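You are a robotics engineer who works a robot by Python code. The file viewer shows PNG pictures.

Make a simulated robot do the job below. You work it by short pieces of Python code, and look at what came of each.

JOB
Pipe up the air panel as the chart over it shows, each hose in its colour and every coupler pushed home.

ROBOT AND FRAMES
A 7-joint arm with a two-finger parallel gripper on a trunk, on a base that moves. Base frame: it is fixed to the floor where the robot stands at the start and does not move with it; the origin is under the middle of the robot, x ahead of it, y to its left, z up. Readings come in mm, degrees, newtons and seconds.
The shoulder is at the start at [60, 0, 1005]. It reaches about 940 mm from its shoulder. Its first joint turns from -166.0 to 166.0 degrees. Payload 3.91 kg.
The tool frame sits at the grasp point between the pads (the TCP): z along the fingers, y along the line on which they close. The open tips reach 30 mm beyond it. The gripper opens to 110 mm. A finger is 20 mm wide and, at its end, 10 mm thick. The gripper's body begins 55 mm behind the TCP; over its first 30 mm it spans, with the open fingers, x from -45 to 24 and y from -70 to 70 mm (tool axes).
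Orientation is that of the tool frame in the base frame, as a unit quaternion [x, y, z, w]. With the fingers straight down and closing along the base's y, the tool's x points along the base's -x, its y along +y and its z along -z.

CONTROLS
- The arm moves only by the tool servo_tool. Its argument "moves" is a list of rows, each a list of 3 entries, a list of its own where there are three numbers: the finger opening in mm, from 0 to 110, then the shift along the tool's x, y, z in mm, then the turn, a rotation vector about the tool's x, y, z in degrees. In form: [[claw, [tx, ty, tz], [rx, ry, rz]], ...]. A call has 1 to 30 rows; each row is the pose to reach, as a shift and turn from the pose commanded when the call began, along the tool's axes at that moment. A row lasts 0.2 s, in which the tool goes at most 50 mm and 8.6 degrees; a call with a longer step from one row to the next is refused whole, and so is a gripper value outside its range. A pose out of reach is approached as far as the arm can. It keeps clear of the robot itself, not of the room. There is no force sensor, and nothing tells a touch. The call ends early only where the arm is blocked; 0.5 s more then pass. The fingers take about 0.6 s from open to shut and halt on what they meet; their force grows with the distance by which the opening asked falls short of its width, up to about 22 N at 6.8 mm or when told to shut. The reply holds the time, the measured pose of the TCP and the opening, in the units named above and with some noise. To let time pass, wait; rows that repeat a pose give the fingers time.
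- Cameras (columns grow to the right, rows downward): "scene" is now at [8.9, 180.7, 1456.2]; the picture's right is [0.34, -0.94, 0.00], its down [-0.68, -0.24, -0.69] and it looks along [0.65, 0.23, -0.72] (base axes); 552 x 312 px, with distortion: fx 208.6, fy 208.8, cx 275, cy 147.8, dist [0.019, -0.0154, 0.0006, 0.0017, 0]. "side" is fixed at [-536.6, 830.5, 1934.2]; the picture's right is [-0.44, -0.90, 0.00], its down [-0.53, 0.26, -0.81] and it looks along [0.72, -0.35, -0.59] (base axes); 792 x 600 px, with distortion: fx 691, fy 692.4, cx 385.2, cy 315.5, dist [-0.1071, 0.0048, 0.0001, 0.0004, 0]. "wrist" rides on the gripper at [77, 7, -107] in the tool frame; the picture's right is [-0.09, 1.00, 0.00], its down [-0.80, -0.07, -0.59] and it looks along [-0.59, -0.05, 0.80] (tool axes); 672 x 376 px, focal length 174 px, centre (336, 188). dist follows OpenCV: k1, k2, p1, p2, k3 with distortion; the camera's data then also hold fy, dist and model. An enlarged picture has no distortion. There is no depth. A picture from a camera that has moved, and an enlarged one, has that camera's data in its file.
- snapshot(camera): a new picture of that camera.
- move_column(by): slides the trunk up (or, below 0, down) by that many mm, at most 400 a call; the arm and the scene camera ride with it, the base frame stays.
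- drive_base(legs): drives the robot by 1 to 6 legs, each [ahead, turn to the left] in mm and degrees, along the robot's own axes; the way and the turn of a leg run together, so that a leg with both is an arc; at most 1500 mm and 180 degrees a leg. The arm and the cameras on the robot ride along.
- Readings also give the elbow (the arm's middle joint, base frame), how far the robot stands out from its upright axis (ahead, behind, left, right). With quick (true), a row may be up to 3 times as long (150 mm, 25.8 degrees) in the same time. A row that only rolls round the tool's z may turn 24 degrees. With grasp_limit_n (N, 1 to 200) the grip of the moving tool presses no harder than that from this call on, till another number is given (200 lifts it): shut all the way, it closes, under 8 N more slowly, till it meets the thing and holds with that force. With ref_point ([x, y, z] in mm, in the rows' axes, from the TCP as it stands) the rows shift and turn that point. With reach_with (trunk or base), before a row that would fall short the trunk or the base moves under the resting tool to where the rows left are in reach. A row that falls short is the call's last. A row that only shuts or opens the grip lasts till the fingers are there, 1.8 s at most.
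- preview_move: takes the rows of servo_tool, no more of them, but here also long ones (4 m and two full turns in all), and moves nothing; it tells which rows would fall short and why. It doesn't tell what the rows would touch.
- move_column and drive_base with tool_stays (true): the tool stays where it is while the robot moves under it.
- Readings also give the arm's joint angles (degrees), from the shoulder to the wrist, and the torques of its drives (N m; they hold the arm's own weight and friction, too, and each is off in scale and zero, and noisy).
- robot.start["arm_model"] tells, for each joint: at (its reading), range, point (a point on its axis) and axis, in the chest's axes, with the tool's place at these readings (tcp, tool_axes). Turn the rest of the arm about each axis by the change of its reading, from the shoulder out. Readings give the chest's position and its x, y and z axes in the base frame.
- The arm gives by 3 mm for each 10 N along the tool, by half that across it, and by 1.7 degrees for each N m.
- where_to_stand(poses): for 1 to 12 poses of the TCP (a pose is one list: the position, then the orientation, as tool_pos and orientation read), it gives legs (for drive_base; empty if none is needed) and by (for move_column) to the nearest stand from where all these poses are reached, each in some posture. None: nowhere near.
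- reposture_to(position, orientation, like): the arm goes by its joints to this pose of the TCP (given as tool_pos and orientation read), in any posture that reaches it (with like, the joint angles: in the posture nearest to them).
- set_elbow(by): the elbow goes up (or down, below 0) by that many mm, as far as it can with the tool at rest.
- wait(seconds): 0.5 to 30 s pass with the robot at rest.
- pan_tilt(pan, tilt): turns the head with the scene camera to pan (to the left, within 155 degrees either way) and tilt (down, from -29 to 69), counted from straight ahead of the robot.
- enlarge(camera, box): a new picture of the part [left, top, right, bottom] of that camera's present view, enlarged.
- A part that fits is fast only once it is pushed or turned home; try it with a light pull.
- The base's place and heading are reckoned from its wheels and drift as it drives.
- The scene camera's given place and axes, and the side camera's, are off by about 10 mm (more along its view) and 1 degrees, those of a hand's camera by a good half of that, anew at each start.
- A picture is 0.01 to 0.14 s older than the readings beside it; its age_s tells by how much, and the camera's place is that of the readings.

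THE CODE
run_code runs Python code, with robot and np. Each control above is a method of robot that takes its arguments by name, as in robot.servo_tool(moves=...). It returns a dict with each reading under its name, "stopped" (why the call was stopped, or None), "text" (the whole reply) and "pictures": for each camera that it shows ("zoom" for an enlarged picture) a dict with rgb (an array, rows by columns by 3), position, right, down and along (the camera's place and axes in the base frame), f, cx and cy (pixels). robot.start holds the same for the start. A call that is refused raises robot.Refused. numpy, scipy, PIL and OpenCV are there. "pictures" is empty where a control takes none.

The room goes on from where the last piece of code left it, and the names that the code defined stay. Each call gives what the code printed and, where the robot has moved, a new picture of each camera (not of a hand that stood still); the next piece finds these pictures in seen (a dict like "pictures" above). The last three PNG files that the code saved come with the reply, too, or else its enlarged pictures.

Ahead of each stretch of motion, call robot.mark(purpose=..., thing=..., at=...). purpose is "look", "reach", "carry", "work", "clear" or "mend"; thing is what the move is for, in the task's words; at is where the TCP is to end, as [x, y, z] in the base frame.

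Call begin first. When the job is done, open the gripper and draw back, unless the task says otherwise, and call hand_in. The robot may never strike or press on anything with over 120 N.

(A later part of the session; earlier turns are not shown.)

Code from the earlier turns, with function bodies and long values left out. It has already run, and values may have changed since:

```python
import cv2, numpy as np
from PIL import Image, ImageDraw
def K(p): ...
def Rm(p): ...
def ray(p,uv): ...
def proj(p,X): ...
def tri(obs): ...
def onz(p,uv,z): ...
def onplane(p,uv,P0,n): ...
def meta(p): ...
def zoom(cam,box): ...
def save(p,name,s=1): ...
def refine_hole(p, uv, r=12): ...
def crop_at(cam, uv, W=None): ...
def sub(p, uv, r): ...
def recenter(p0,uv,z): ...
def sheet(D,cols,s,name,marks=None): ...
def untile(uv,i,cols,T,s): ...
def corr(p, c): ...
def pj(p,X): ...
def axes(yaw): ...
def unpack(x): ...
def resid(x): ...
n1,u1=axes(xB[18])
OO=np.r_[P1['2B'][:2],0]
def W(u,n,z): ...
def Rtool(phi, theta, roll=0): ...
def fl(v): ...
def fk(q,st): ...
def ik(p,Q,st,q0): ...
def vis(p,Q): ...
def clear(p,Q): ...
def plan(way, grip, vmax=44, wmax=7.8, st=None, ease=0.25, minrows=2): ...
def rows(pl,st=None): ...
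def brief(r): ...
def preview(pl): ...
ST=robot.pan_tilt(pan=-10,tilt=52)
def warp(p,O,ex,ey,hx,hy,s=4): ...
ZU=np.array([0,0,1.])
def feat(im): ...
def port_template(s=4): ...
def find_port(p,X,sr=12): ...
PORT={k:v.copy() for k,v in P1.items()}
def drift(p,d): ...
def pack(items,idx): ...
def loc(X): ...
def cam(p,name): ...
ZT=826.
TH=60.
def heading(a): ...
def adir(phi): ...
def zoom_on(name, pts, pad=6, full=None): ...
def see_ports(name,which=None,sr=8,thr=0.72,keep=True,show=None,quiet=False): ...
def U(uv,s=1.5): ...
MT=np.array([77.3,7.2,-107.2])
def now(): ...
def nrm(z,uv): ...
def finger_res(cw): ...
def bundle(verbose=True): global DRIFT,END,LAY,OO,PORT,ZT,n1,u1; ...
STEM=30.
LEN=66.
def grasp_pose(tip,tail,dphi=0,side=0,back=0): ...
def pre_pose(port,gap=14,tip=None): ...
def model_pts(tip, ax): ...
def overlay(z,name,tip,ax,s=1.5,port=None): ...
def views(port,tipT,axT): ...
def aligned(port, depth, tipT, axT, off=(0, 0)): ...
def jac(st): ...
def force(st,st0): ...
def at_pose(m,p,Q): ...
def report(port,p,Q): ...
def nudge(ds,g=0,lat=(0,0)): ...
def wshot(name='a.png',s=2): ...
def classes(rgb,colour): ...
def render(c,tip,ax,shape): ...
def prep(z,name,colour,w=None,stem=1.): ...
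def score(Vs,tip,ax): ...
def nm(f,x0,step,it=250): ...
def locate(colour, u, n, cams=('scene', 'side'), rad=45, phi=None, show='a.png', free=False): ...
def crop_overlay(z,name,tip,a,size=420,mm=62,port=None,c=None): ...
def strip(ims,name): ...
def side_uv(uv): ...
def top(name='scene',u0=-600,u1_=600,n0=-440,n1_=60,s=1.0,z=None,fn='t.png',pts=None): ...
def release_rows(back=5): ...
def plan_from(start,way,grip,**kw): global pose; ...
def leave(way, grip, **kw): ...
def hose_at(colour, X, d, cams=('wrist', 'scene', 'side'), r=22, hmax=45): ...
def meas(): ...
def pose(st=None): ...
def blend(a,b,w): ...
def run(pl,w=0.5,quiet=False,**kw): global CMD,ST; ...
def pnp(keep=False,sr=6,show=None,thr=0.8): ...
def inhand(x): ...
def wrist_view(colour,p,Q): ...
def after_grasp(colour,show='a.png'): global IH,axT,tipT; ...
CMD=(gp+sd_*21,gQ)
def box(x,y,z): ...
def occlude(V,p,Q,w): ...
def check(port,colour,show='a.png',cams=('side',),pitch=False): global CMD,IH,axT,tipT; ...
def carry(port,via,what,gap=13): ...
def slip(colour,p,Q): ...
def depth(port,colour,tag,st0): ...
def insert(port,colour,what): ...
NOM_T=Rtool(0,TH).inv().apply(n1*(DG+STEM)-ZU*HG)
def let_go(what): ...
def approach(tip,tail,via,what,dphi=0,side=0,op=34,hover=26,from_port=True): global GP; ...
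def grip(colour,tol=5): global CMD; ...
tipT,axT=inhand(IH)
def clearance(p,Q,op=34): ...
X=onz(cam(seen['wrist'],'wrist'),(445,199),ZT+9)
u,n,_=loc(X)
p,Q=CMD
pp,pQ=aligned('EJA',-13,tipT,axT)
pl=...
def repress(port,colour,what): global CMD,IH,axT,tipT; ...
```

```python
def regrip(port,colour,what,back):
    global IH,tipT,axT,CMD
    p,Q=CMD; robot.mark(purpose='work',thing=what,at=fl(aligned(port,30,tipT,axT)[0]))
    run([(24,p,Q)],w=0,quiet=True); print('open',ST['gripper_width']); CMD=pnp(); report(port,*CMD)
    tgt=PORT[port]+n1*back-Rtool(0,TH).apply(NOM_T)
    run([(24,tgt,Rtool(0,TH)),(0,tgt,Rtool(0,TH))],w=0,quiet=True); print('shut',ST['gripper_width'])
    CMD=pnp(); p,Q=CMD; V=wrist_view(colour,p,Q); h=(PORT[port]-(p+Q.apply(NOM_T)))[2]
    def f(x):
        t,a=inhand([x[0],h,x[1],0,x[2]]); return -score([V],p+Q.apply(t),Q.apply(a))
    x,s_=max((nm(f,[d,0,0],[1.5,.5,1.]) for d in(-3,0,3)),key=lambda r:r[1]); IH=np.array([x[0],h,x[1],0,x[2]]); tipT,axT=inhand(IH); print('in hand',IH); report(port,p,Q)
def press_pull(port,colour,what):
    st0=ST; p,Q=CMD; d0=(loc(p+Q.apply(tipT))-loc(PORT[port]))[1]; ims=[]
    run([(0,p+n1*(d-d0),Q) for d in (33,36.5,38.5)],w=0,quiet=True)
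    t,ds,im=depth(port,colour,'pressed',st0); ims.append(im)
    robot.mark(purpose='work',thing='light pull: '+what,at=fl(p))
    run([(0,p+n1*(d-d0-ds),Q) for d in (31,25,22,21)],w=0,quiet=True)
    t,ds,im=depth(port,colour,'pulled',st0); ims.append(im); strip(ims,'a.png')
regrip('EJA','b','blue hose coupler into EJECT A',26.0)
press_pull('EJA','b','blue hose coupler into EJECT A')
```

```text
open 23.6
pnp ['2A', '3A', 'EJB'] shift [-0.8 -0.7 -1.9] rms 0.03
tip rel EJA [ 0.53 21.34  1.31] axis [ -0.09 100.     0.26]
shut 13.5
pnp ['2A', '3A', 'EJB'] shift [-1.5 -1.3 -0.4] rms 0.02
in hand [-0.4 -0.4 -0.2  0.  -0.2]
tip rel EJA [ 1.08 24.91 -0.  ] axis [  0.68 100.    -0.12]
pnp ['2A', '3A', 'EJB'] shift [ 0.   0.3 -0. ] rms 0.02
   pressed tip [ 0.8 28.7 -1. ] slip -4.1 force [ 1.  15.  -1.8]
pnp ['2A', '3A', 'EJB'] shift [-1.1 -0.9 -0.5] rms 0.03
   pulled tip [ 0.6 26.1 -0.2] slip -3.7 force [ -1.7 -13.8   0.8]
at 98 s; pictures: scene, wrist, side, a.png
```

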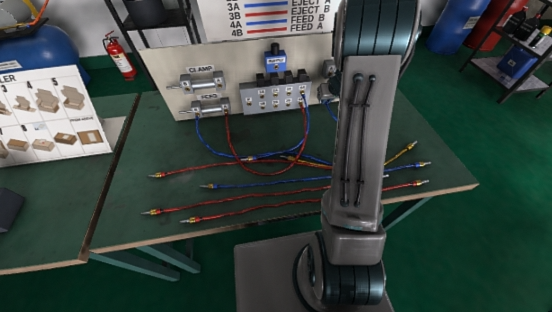

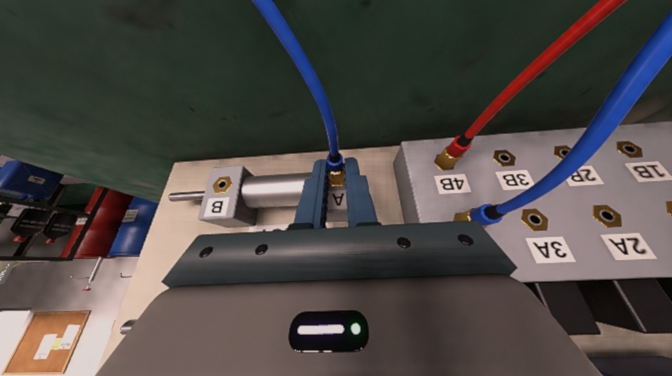

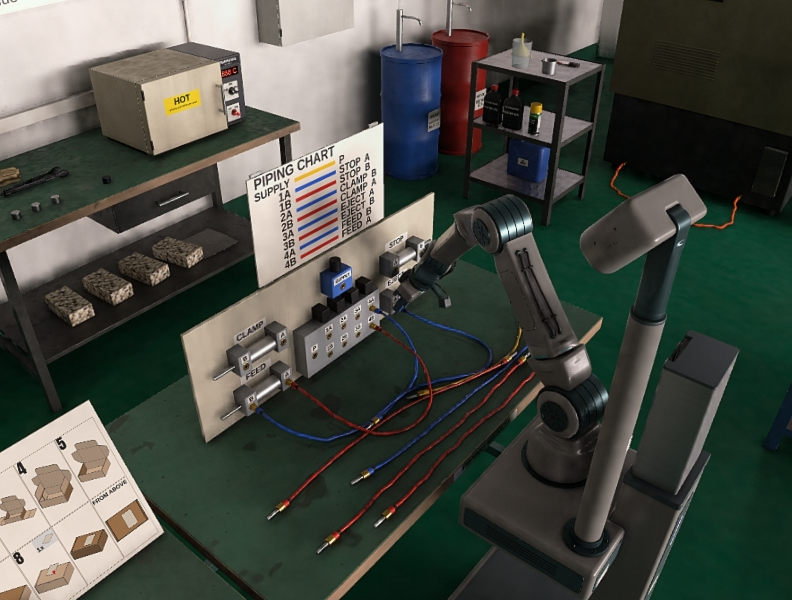

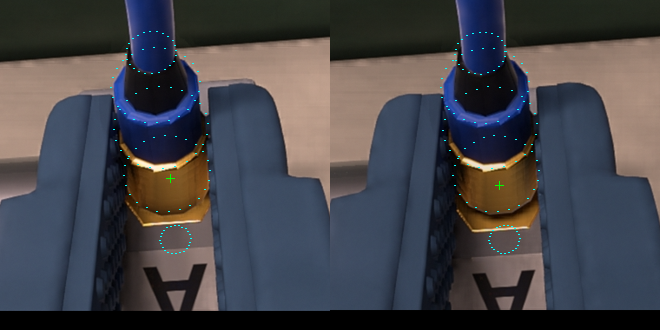

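```python
def seat(port,colour,cams=('side',),show=None,p=None,Q=None,w=14.5):
    # depth of a plugged coupler, fitted along the port's axis
    Vs=[]
    for c in cams:
        V=prep(zoom_on(c,np.array([PORT[port],PORT[port]-n1*45]),5),c,colour,stem=0.); V['S'][...,5]*=.3
        if p is not None and c!='wrist': occlude(V,p,Q,w)
        if p is not None and c=='wrist': V['c']=dict(at_pose(meta(V['z']),p,Q),rgb=V['z']['rgb'])
        V['S'][...,2]*=0.0; Vs.append(V)
    def mk(x):
        a=n1+u1*np.radians(x[1])+ZU*np.radians(x[2]); a/=np.linalg.norm(a); return PORT[port]+a*x[0],a
    x,s_=max((nm(lambda x:-score(Vs,*mk(x))+.6*(x[1]**2+x[2]**2),[d,0,0],[1,1,1]) for d in (26,30)),key=lambda r:r[1])
    print(port,'depth, yaw, pitch',np.round(x,2),round(s_)); return x[0],[crop_overlay(V['z'],V['name'],mk(x)[0],mk(x)[1],300,32,None,V['c']) for V in Vs]
Q0=Rtool(0,TH); p,Q=CMD; b=PORT['EJA']+ZU*21-n1*67
robot.mark(purpose='work',thing='blue hose coupler into EJECT A: press on its shoulder',at=fl(b+n1*15))
run([(24,p,Q)],w=0,quiet=True); CMD=pnp()
run([(24,(CMD[0]+b)/2,Q0),(20,b,Q0),(8,b,Q0),(7,b,Q0)],w=0); CMD=pnp(); st0=ST; print(loc(CMD[0])-loc(PORT['EJA']))
d,ims=seat('EJA','b',('side','wrist'),p=CMD[0],Q=CMD[1],w=7)
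for k,c in (('4B','r'),('4A','b')): ims+=seat(k,c)[1]
strip(ims,'a.png'); strip(seat('FDA','r',('side','scene'))[1]+seat('FDB','b',('side','scene'))[1],'b.png')
```

```text
pnp ['2A', '3A', 'EJB'] shift [-1.4 -1.4 -0.9] rms 0.03
t 100.6 at [204.2 -65.3 901.9] grip 8.1 q [ 14.  29. -11. 112.  56.  20. -72.] off [0.6 1.7 2.3] 0.31
pnp ['P', '1A', '2A', '3A', '3B', 'EJB'] shift [-0.2 -1.  -1.4] rms 0.04
[  0.4 -66.3  21.8]
EJA depth, yaw, pitch [25.6 -0.6  0.4] 70
4B depth, yaw, pitch [28.2  0.3  0.4] 91
4A depth, yaw, pitch [27.4  0.6  0.7] 78
FDA depth, yaw, pitch [27.9  0.8 -0.5] 153
FDB depth, yaw, pitch [27.4  1.1  0.6] 159
at 101 s; pictures: scene, wrist, side, a.png, b.png
```

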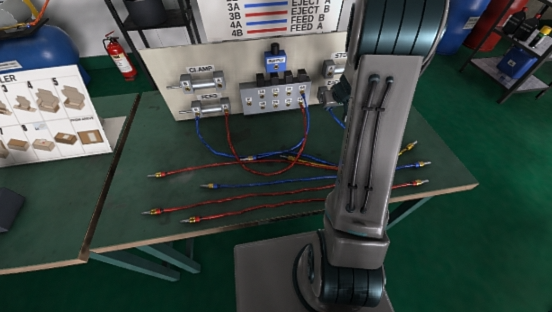

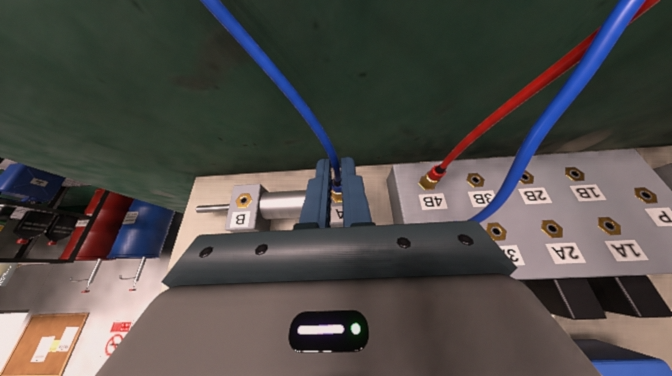

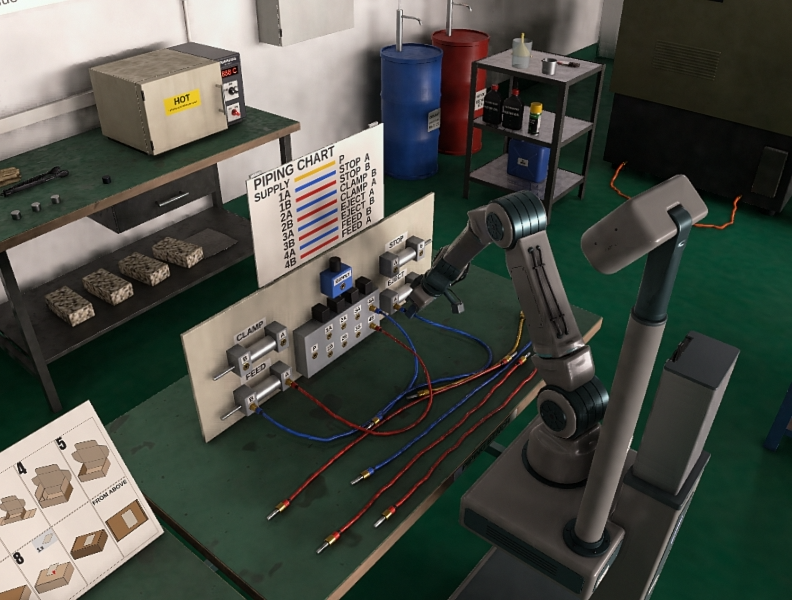

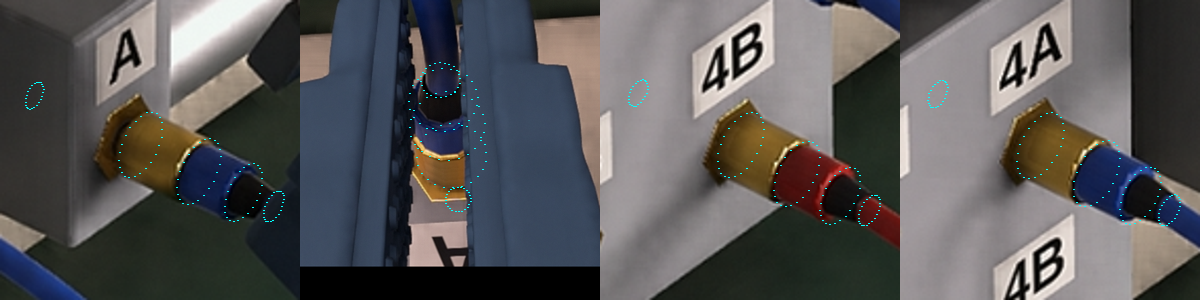

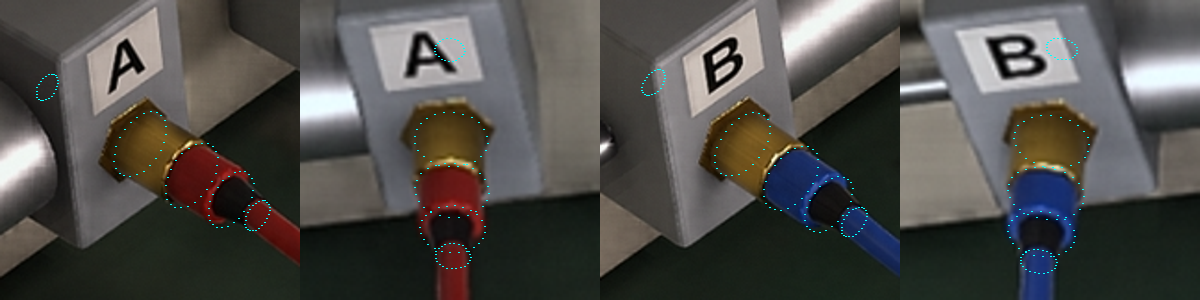

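```python
p,Q=CMD; p=p-ZU*1.0
run([(7,p+n1*d,Q) for d in (5,10,15,19)],w=0); pp=pnp(); print(loc(pp[0])-loc(PORT['EJA']),force(ST,st0))
d,ims=seat('EJA','b',('side','wrist'),p=pp[0],Q=pp[1],w=7); strip(ims,'a.png')
```

```text
t 101.7 at [205.  -49.6 899.1] grip 8.4 q [ 12.  31. -13. 108.  53.  22. -69.] off [ 1.  -2.3 -0.4] 0.52
pnp ['1A', '2A', '3A', 'EJB'] shift [-0.5 -2.2 -1.3] rms 0.06
[  0.9 -51.8  19.1] [ 1.3 13.2  1.2]
EJA depth, yaw, pitch [28.6 -1.5  0. ] 40
at 102 s; pictures: scene, wrist, side, a.png
```

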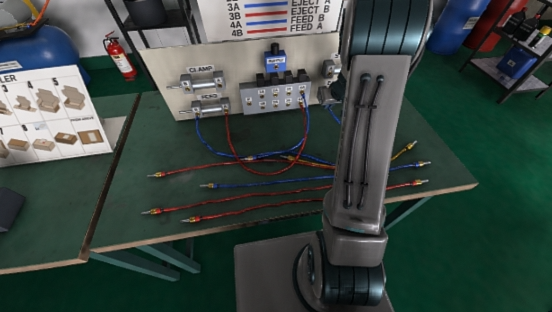

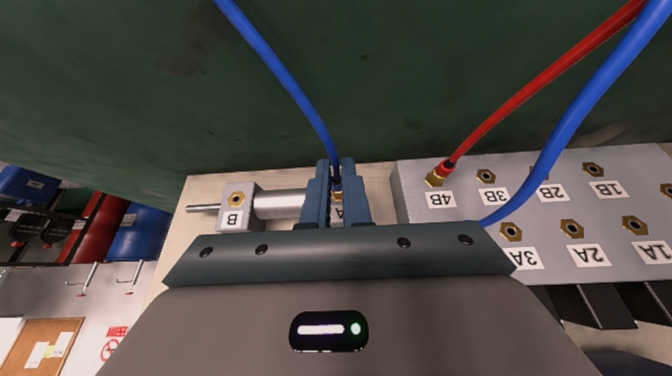

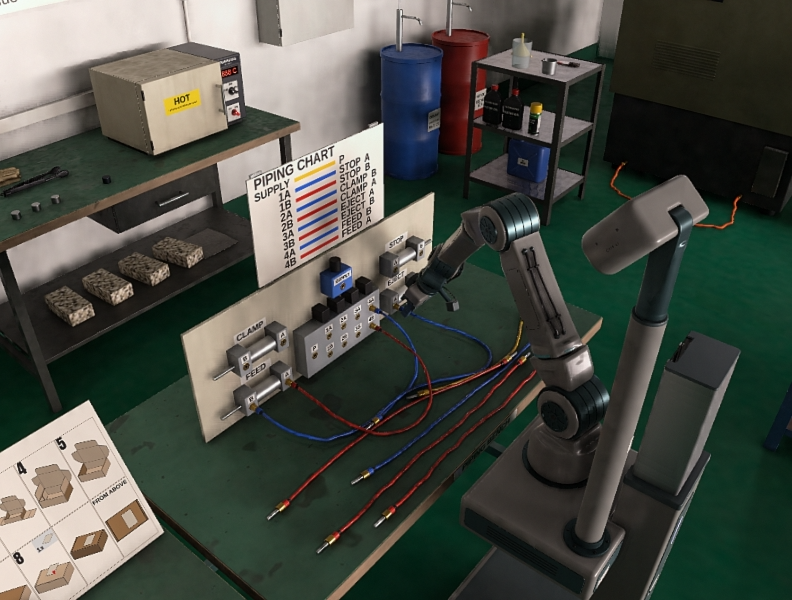

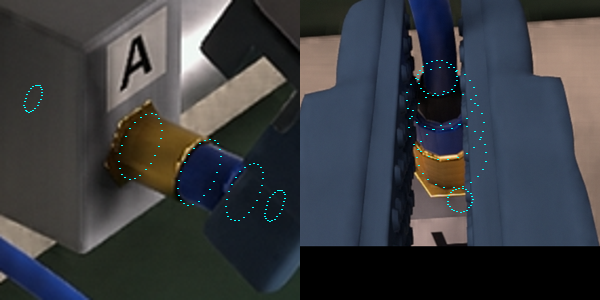

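```python
def rim(port,colour,name='side'):
    # how far the sleeve's rear rim stands out from the port, along the line facing the camera
    z=zoom_on(name,np.array([PORT[port],PORT[port]-n1*45]),3); c=cam(z,name); v=c['position']-PORT[port]; v-=n1*(v@n1); v/=np.linalg.norm(v); e=np.cross(v,n1)
    im=warp(c,PORT[port]-n1*17+v*7.2,-n1,e,25,12,8); H=im.shape[0]//2
    C=classes(im,colour); prof=(C['brass']-C['col'])[H-16:H+17].mean(0); s=np.arange(len(prof))/8-8
    k=(s>10)&(s<25); i=np.nonzero(k[:-1]&(prof[:-1]>0)&(prof[1:]<=0))[0]
    r=s[i[0]]+prof[i[0]]/(prof[i[0]]-prof[i[0]+1])/8 if len(i) else np.nan
    im=Image.fromarray(im); d=ImageDraw.Draw(im); d.text((3,3),'%s %.2f'%(port,r),fill='yellow')
    for m in (0,16): d.line([(m+8)*8,0,(m+8)*8,25],fill='cyan'); d.line([(m+8)*8,168,(m+8)*8,192],fill='cyan')
    return r,im
def grid(ims,cols,name):
    w,h=ims[0].size; out=Image.new('RGB',(w*cols,h*((len(ims)+cols-1)//cols)))
    for i,m in enumerate(ims): out.paste(m,(w*(i%cols),h*(i//cols)))
    out.save(name)
res=[rim(k,c) for k,c in (('4B','r'),('4A','b'),('FDA','r'),('FDB','b'),('EJA','b'))]
p,Q=CMD
run([(7,p+n1*d,Q) for d in (3.5,6.5)],w=0); pp=pnp(); print(loc(pp[0])-loc(PORT['EJA']),force(ST,st0))
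res.append(rim('EJA','b')); print([round(r,2) for r,_ in res]); grid([m for _,m in res],3,'a.png')
```

```text
t 102.3 at [204.3 -50.8 899.7] grip 8.4 q [ 11.  31. -14. 108.  52.  23. -67.] off [  0.3 -10.1   0.3] 1.12
pnp ['1A', '2A', '3A', '3B', 'EJB'] shift [ 0.  -0.6 -1.7] rms 0.04
[  0.7 -51.4  19.4] [ 0.9 27.5  1.5]
[np.float64(17.04), np.float64(18.28), np.float64(17.12), np.float64(17.98), np.float64(17.27), np.float64(17.13)]
at 102 s; pictures: scene, wrist, side, a.png
```

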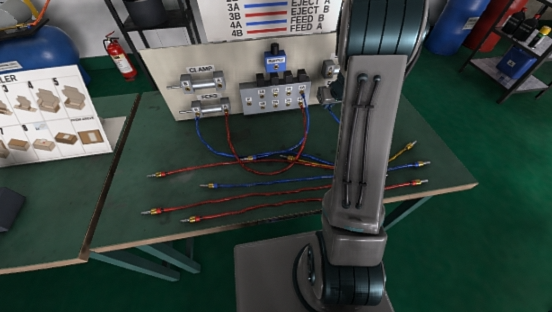

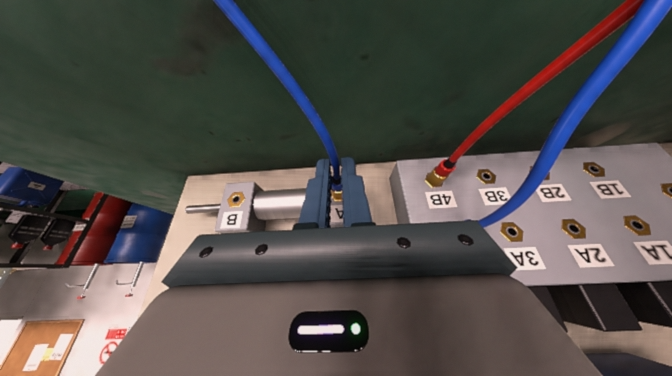

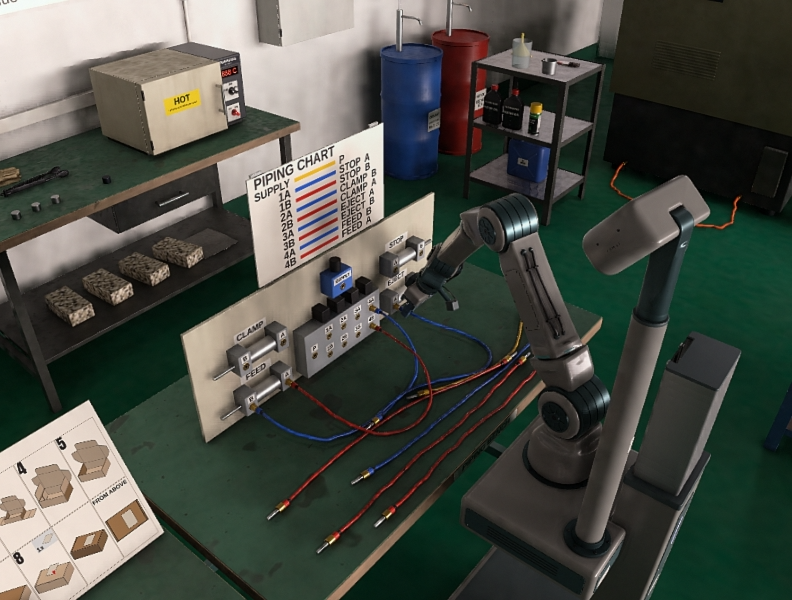

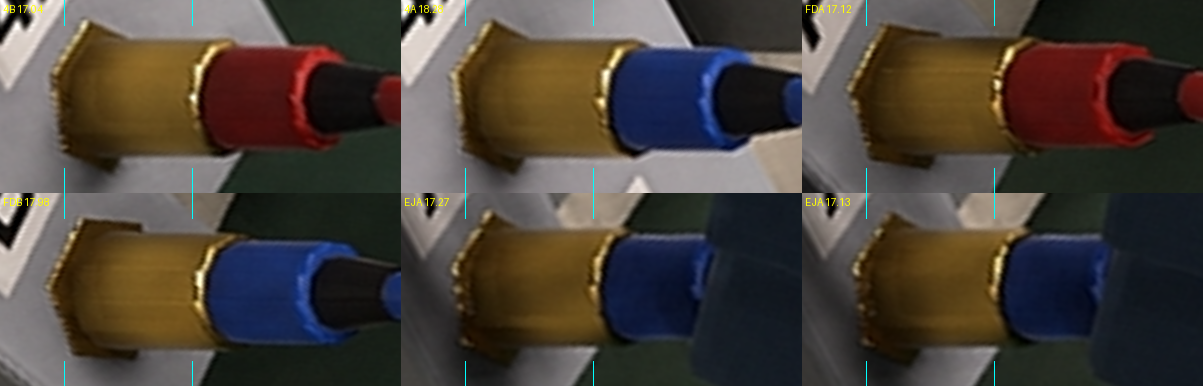

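```python
p,Q=CMD; robot.mark(purpose='work',thing='light pull: blue hose coupler in EJECT A',at=fl(p-n1*12))
run([(7,p-n1*6,Q),(7,p-n1*11.5,Q),(0,p-n1*11.5,Q)],w=0); st1=ST
run([(0,p-n1*16,Q),(0,p-n1*19.5,Q)],w=0); pp=pnp(); print(loc(pp[0])-loc(PORT['EJA']),force(ST,st0),force(ST,st1))
r,im=rim('EJA','b'); im.save('a.png'); print(r)
```

```text
t 103.7 at [204.7 -51.2 899.1] grip 8.4 q [ 13.  30. -12. 109.  54.  21. -70.] off [ 0.8  1.  -0.4] 0.2
t 104.4 at [204.7 -56.1 899. ] grip 6.6 q [ 14.  30. -11. 110.  55.  20. -71.] off [ 0.7  4.2 -0.4] 0.34
pnp ['1A', '2A', '3A', '3B', 'EJB'] shift [-1.1 -0.8 -0.5] rms 0.05
[  0.  -56.9  19.9] [-1.6 -4.2  4.9] [-2.4 -4.8  0.6]
16.627954635070637
at 104 s; pictures: scene, wrist, side, a.png
```

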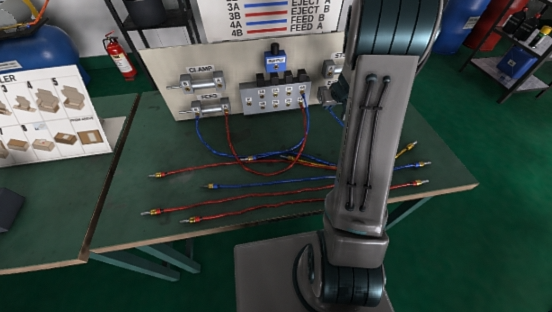

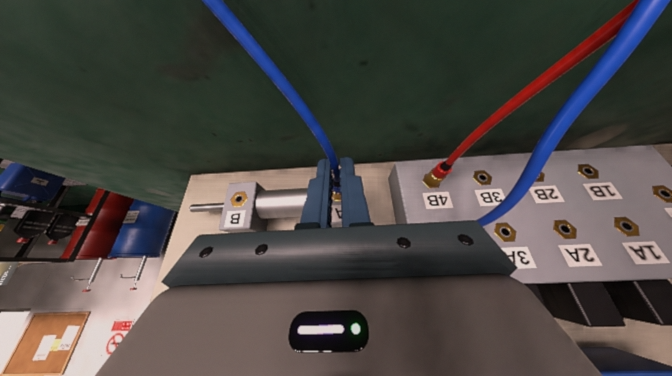

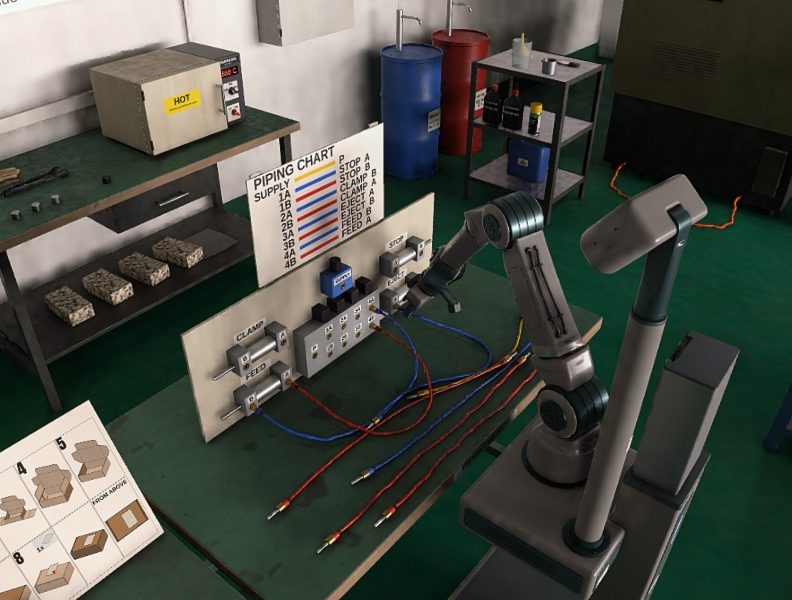

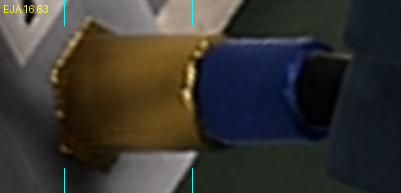

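```python
p,Q=CMD
run([(0,p-n1*4,Q),(0,p-n1*8,Q)],w=0); pp=pnp(); print(loc(pp[0])-loc(PORT['EJA']),force(ST,st0),force(ST,st1))
r,im=rim('EJA','b'); im.save('a.png'); print(r)
```

```text
t 105.3 at [203.1 -61.9 899.6] grip 5.2 q [ 15.  29. -10. 112.  56.  19. -73.] off [-0.9  6.4  0.1] 0.78
pnp ['P', '1A', '2A', '3A', '3B', 'EJB'] shift [-0.1 -0.8 -0.4] rms 0.04
[ -0.5 -62.6  20.6] [ -1.  -13.3   3.5] [ -1.8 -13.9  -0.8]
17.24999888241291
at 105 s; pictures: scene, wrist, side, a.png
```

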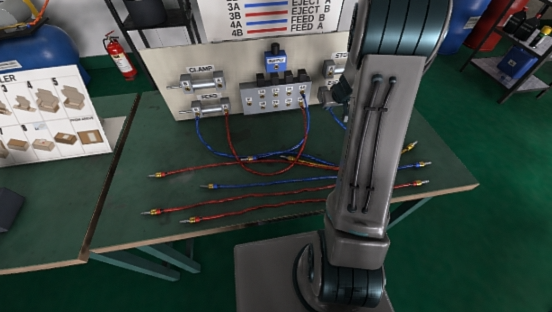

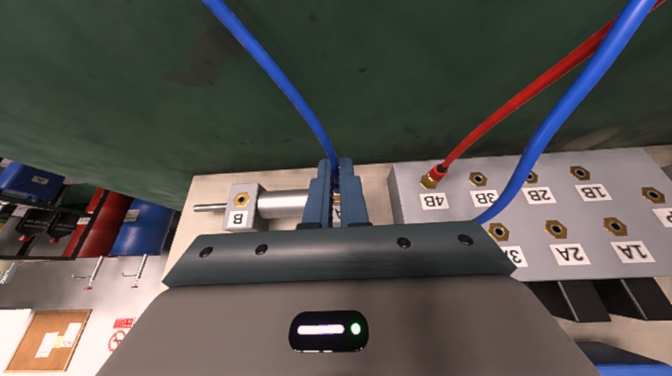

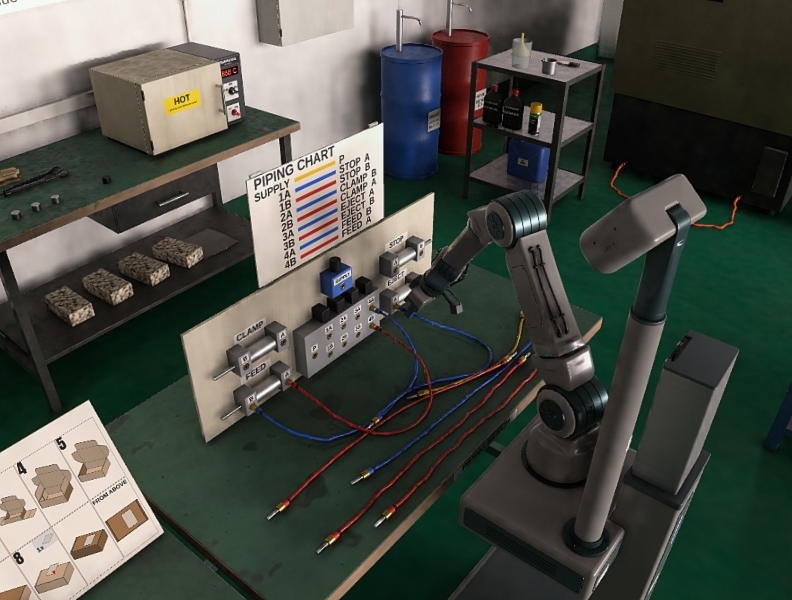

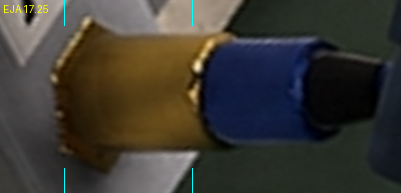

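```python
Q0=Rtool(0,TH)
def at(port,n,dz=20.,du=0.): return PORT[port]+n1*n+ZU*dz+u1*du
def shoulder(port,colour,st0,first=True):
    global CMD
    pl=([(8,at(port,-63),Q0),(7.5,at(port,-63),Q0)] if first else [])+[(7.5,at(port,n),Q0) for n in (-57,-51,-45,-41.5)]
    run(pl,w=0,quiet=True); pp=pnp(); d=loc(pp[0])-loc(PORT[port]); r,im=rim(port,colour)
    print('   shoulder press: tcp',d,'force',force(ST,st0),'grip',ST['gripper_width'],'rim',round(r,2)); return d,im
robot.mark(purpose='work',thing='blue hose coupler into EJECT A: press on its shoulder',at=fl(at('EJA',-51.5)))
run([(7.5,at('EJA',-63),Q0),(8,at('EJA',-63),Q0)],w=0,quiet=True)
d,im1=shoulder('EJA','b',st0,first=False)
robot.mark(purpose='clear',thing='blue hose coupler in EJECT A',at=fl(at('EJA',-75,70)))
run([(14,at('EJA',-50),Q0),(22,at('EJA',-58,22),Q0)],w=0,quiet=True)
robot.mark(purpose='reach',thing='blue hose coupler in 4A (1 mm proud)',at=fl(at('4A',-65)))
pl=plan([(at('EJA',-75,125),Q0),(at('4A',-70,75),Q0),(at('4A',-66,42),Q0)],24,vmax=36); print(min(clearance(p,Q,24)[1] for g,p,Q in pl))
run(pl,w=0); CMD=pnp(); print(loc(CMD[0])-loc(PORT['4A']))
z=zoom('wrist',[270,130,410,208]); save(z,'a.png')
```

```text
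pnp ['1A', '2A', '3A', 'EJB'] shift [-1.1 -0.9 -0.1] rms 0.05
   shoulder press: tcp [  0.7 -51.3  18.7] force [ 2.3 25.5  2.8] grip 8.4 rim 17.18
36.9
t 111.4 at [105.4 -65.4 967.1] grip 23.4 q [ -8.  19. -22. 114.  37.  21. -43.] off [ 1.1  0.6 -1.6] 0.45
pnp ['P', '1A', '2A', '3A', '2B', '3B', 'STB', 'EJB'] shift [-0.8 -0.8 -0.5] rms 0.04
[  0.3 -66.3  40. ]
at 111 s; pictures: scene, wrist, side, a.png
```

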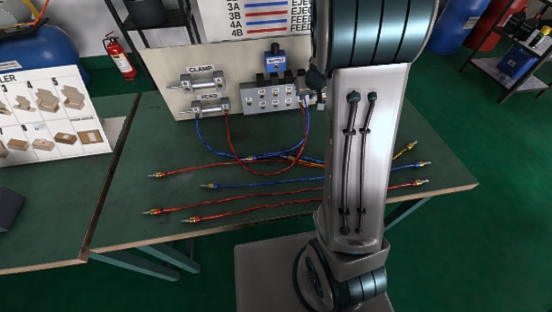

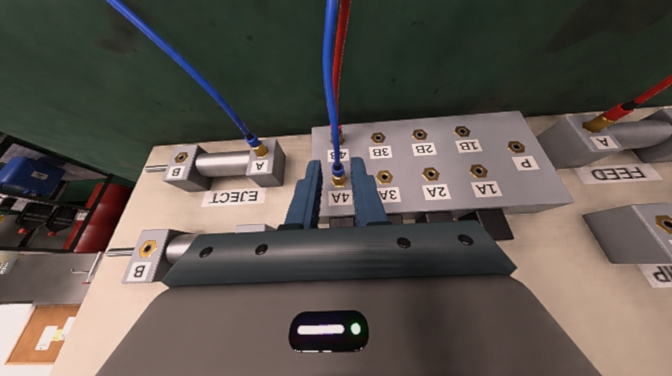

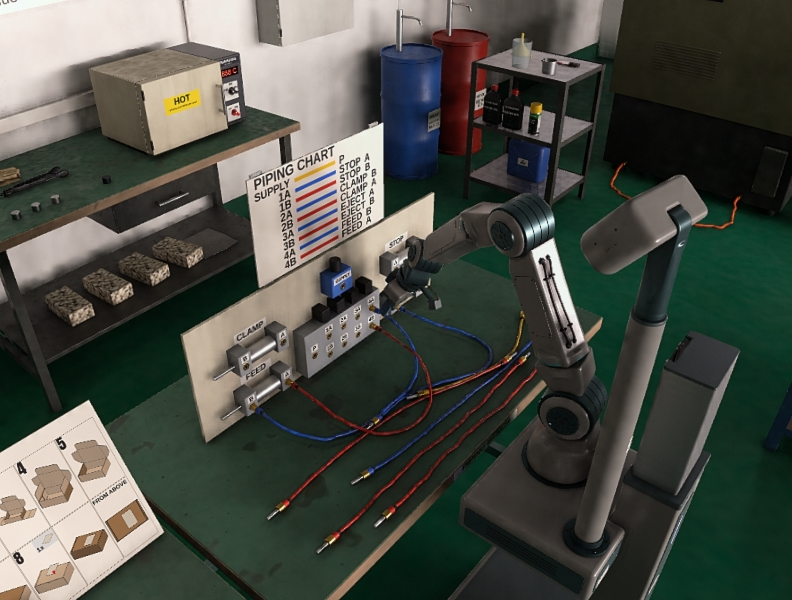

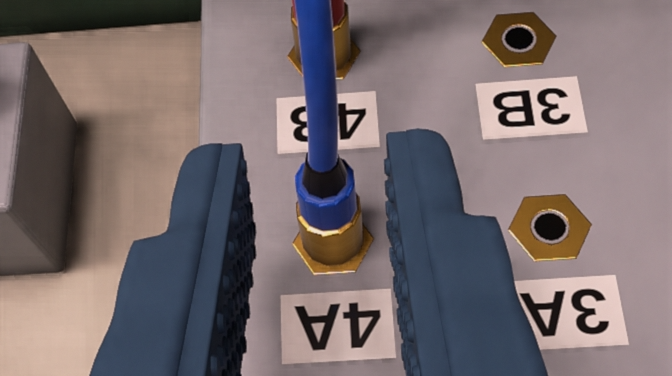

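```python
def tug(port,colour,st0,what):
    robot.mark(purpose='work',thing='light pull: '+what,at=fl(at(port,-60)))
    run([(7.5,at(port,-50),Q0),(7.5,at(port,-58),Q0),(0,at(port,-58),Q0),(0,at(port,-61.5),Q0),(0,at(port,-64),Q0)],w=0,quiet=True)
    r,im=rim(port,colour); print('   tug: force',force(ST,st0),'grip',ST['gripper_width'],'rim',round(r,2)); return r,im
st0=ST; res=[rim(k,c) for k,c in (('EJA','b'),('4B','r'),('4A','b'))]; print([round(r,2) for r,_ in res])
robot.mark(purpose='work',thing='blue hose coupler into 4A: press on its shoulder',at=fl(at('4A',-51.5)))
run([(22,at('4A',-65,30),Q0),(16,at('4A',-64,22),Q0)],w=0,quiet=True)
d,im1=shoulder('4A','b',st0); r,im2=tug('4A','b',st0,'blue hose coupler in 4A')
grid([m for _,m in res]+[im1,im2],3,'a.png')
top('side',-560,600,-440,20,1.2)
```

```text
[np.float64(17.04), np.float64(17.02), np.float64(18.34)]
pnp ['P', '1A', '2A', '3A', '2B', '3B', 'STB', 'EJB'] shift [-1.4 -0.5 -0.1] rms 0.03
   shoulder press: tcp [  0.1 -51.2  19.8] force [-0.2 22.4  2. ] grip 9.1 rim 17.48
   tug: force [ -0.6 -11.7   3.2] grip 5.2 rim 17.1
at 115 s; pictures: scene, wrist, side, a.png, t.png
```

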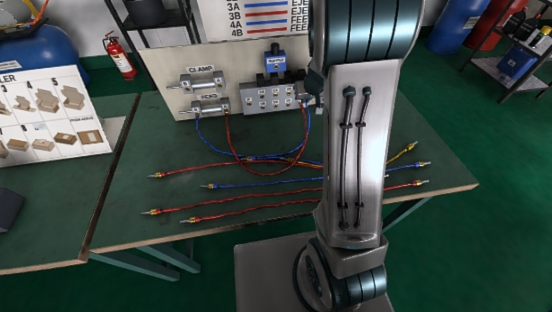

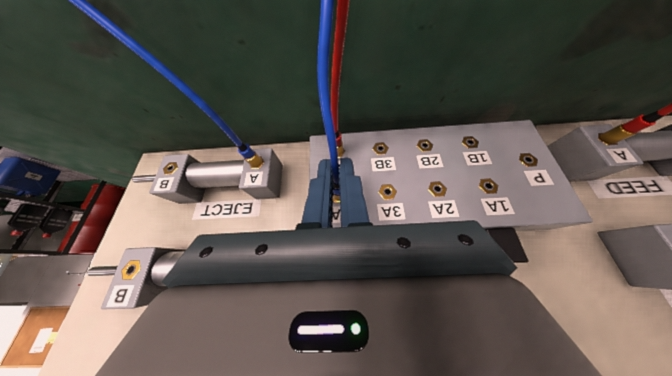

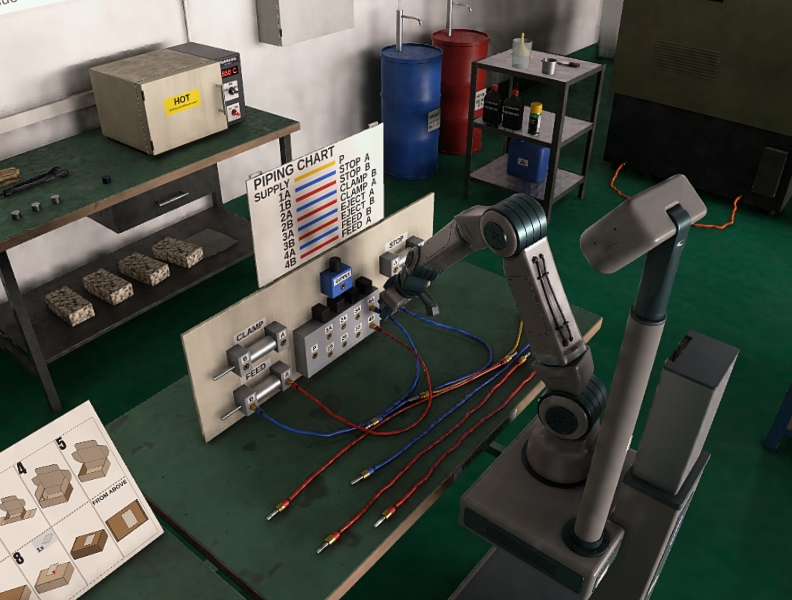

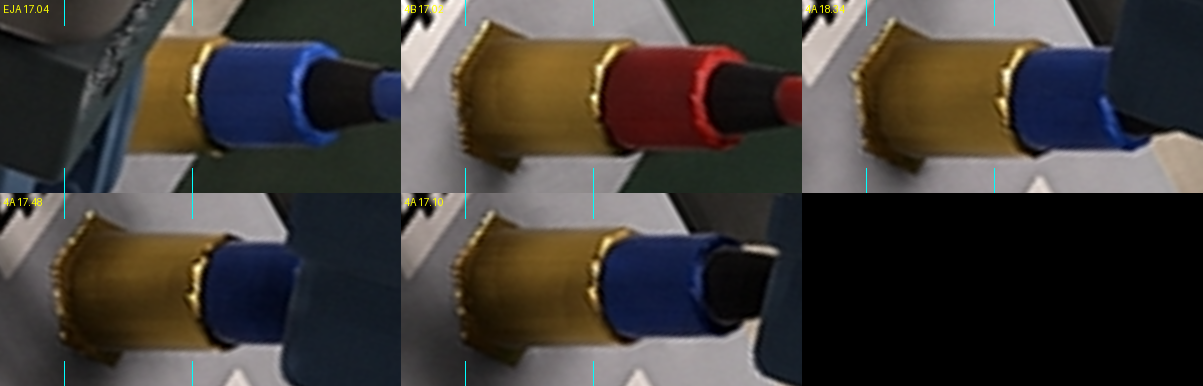

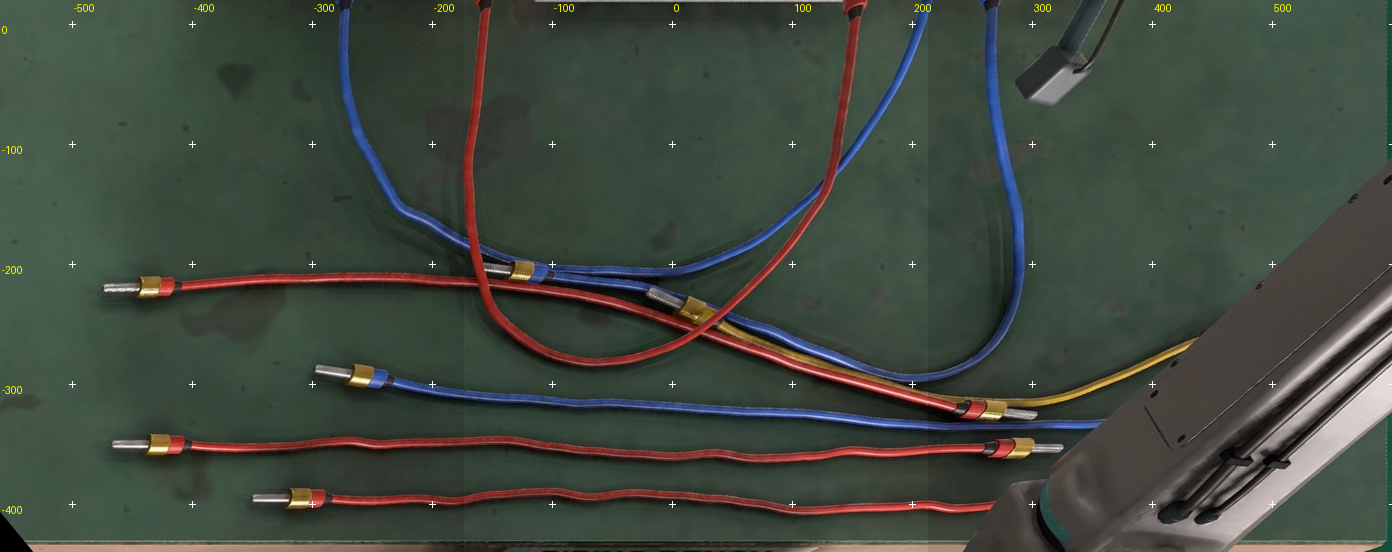

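```python
tip,tail=locate('r',266,-322,phi=-95,cams=('side',),rad=15,show=None)
top('side',150,420,-400,-250,3.2)
```

```text
coupler r sleeve u,n,phi [ 258.1 -324.   -95.6] score per view 216
at 115 s; pictures: t.png
```

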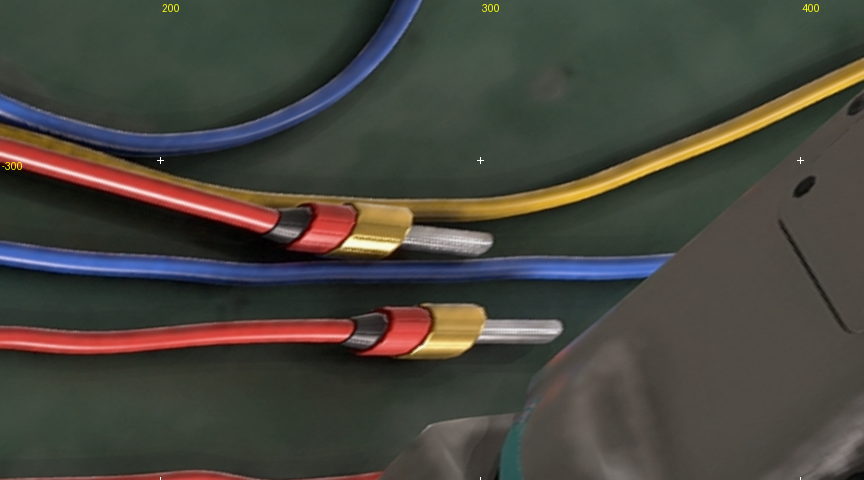

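```python
def let_go(port,what):
    global CMD
    robot.mark(purpose='clear',thing=what,at=fl(at(port,-90,80)))
    run([(26,at(port,-61,21),Q0),(26,at(port,-61,21),Q0)],w=0,quiet=True)
def approach(tip,tail,via,what,dphi=0,side=0,op=34,hover=26,from_port=True,back=0,dz=0):
    global GP
    gp,gQ,gphi=grasp_pose(tip,tail,dphi,side,back); gp=gp+ZU*dz; GP=dict(dphi=dphi,side=side,op=op,tip=tip,tail=tail,what=what,back=back,dz=dz); p,Q=CMD
    robot.mark(purpose='reach',thing=what,at=fl(gp))
    way=([(p-n1*12+ZU*60,Q)] if from_port else [])+via+[(gp+ZU*(hover+45),gQ),(gp+ZU*hover,gQ)]
    pl=plan(way,(26,op,.15,.6),vmax=45); c=min((clearance(p,Q,g) for g,p,Q in pl),key=lambda a:a[1]); assert c[1]>8,c
    run(pl,w=.7)
def grip(colour,tol=5,fit=True):
    global CMD
    tip,tail=GP['tip'],GP['tail']; a=(tip-tail)/LEN; s=loc(tip-a*38)
    t2,l2=locate(colour,s[0],s[1],cams=('wrist',),rad=11,phi=heading(a),show='b.png')
    d=(tip+tail)/2-(t2+l2)/2; d[2]=0; print('   fixed cameras minus wrist',loc(OO+d))
    if np.linalg.norm(d)>tol+4: print('COUPLER NOT WHERE EXPECTED'); return False
    p,Q=meas(); ray_=(t2+l2)/2-(p+Q.apply(MT)); ray_/=-ray_[2]
    b=np.r_[ray_[:2],0]; nb=np.linalg.norm(b); b/=nb
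    dz=0.4*(CMD[0][2]-p[2])-0.5
    CMD=(p+ZU*dz+d-b*nb*dz,CMD[1])
    gp,gQ,gphi=grasp_pose(tip,tail,GP['dphi'],GP['side'],GP['back']); gp=gp+ZU*GP['dz']
    run(plan([(gp+ZU*12,gQ),(gp,gQ)],GP['op'],vmax=14)+[(0,gp,gQ)],w=.3)
    if fit: after_grasp(colour)
    else: save(zoom('wrist',[282,138,394,201]),'a.png')
    return True
HG=23.9; DG=28.; NOM_T=Rtool(0,TH).inv().apply(n1*(DG+STEM)-ZU*HG)
let_go('4A','blue hose coupler in 4A')
approach(tip,tail,[(W(200,-230,1010),Rtool(-55,TH))],'red hose, right coupler (for EJECT B)',op=22,back=-5,dz=5.0,hover=22)
grip('r',fit=False)
```

```text
t 119.8 at [ 245.1 -322.4  878.4] grip 22.2 q [-36.  33. -68. 141.  11.  14.  60.] off [2.  0.1 1.1] 0.23
coupler r sleeve u,n,phi [ 260.3 -324.3  -97.7] score per view 201
   fixed cameras minus wrist [-2.2  0.5  0. ]
t 121.0 at [ 243.7 -323.5  858.3] grip 13.0 q [-32.  35. -63. 142.  13.  11.  60.] off [ 0.5 -1.   3. ] 0.13
at 121 s; pictures: scene, wrist, side, b.png, a.png
```

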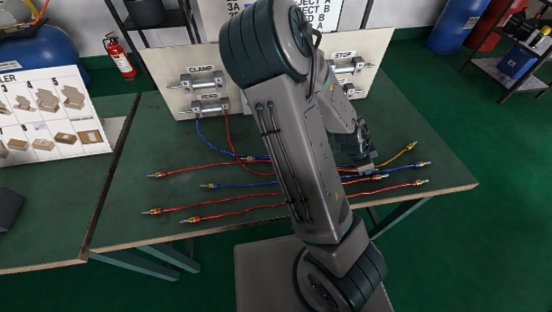

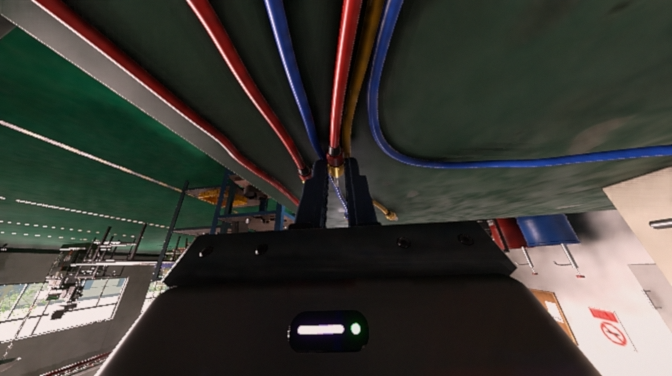

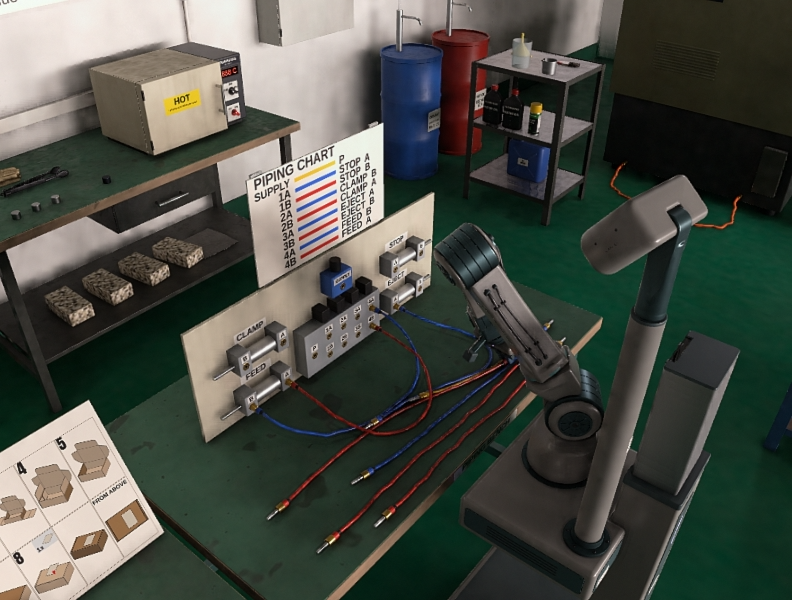

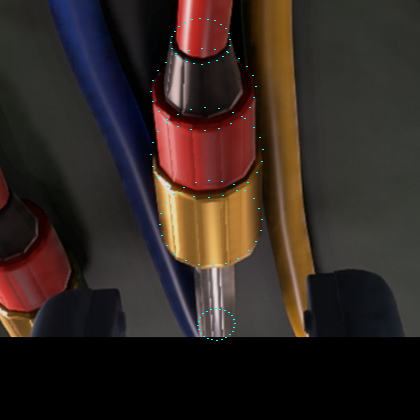

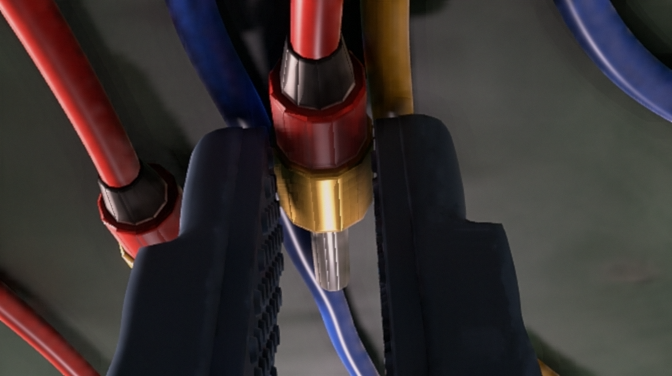

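```python
p,Q=CMD; q2=Rtool(-62,TH); t=W(415,-140,857.5)
robot.mark(purpose='carry',thing='red hose coupler out of the crowd, to free bench',at=fl(t))
run(plan([(p+ZU*55,Q),(W(340,-240,915),Rtool(-70,TH)),(t+ZU*45,q2),(t,q2)],0,vmax=30),w=.5)
save(zoom('wrist',[282,138,394,201]),'a.png')
```

```text
t 124.5 at [ 414.2 -140.6  858.3] grip 13.0 q [ 18.  40. -24. 104.   7.  12.  22.] off [-0.8 -0.6  0.8] 0.13
at 125 s; pictures: scene, wrist, side, a.png
```

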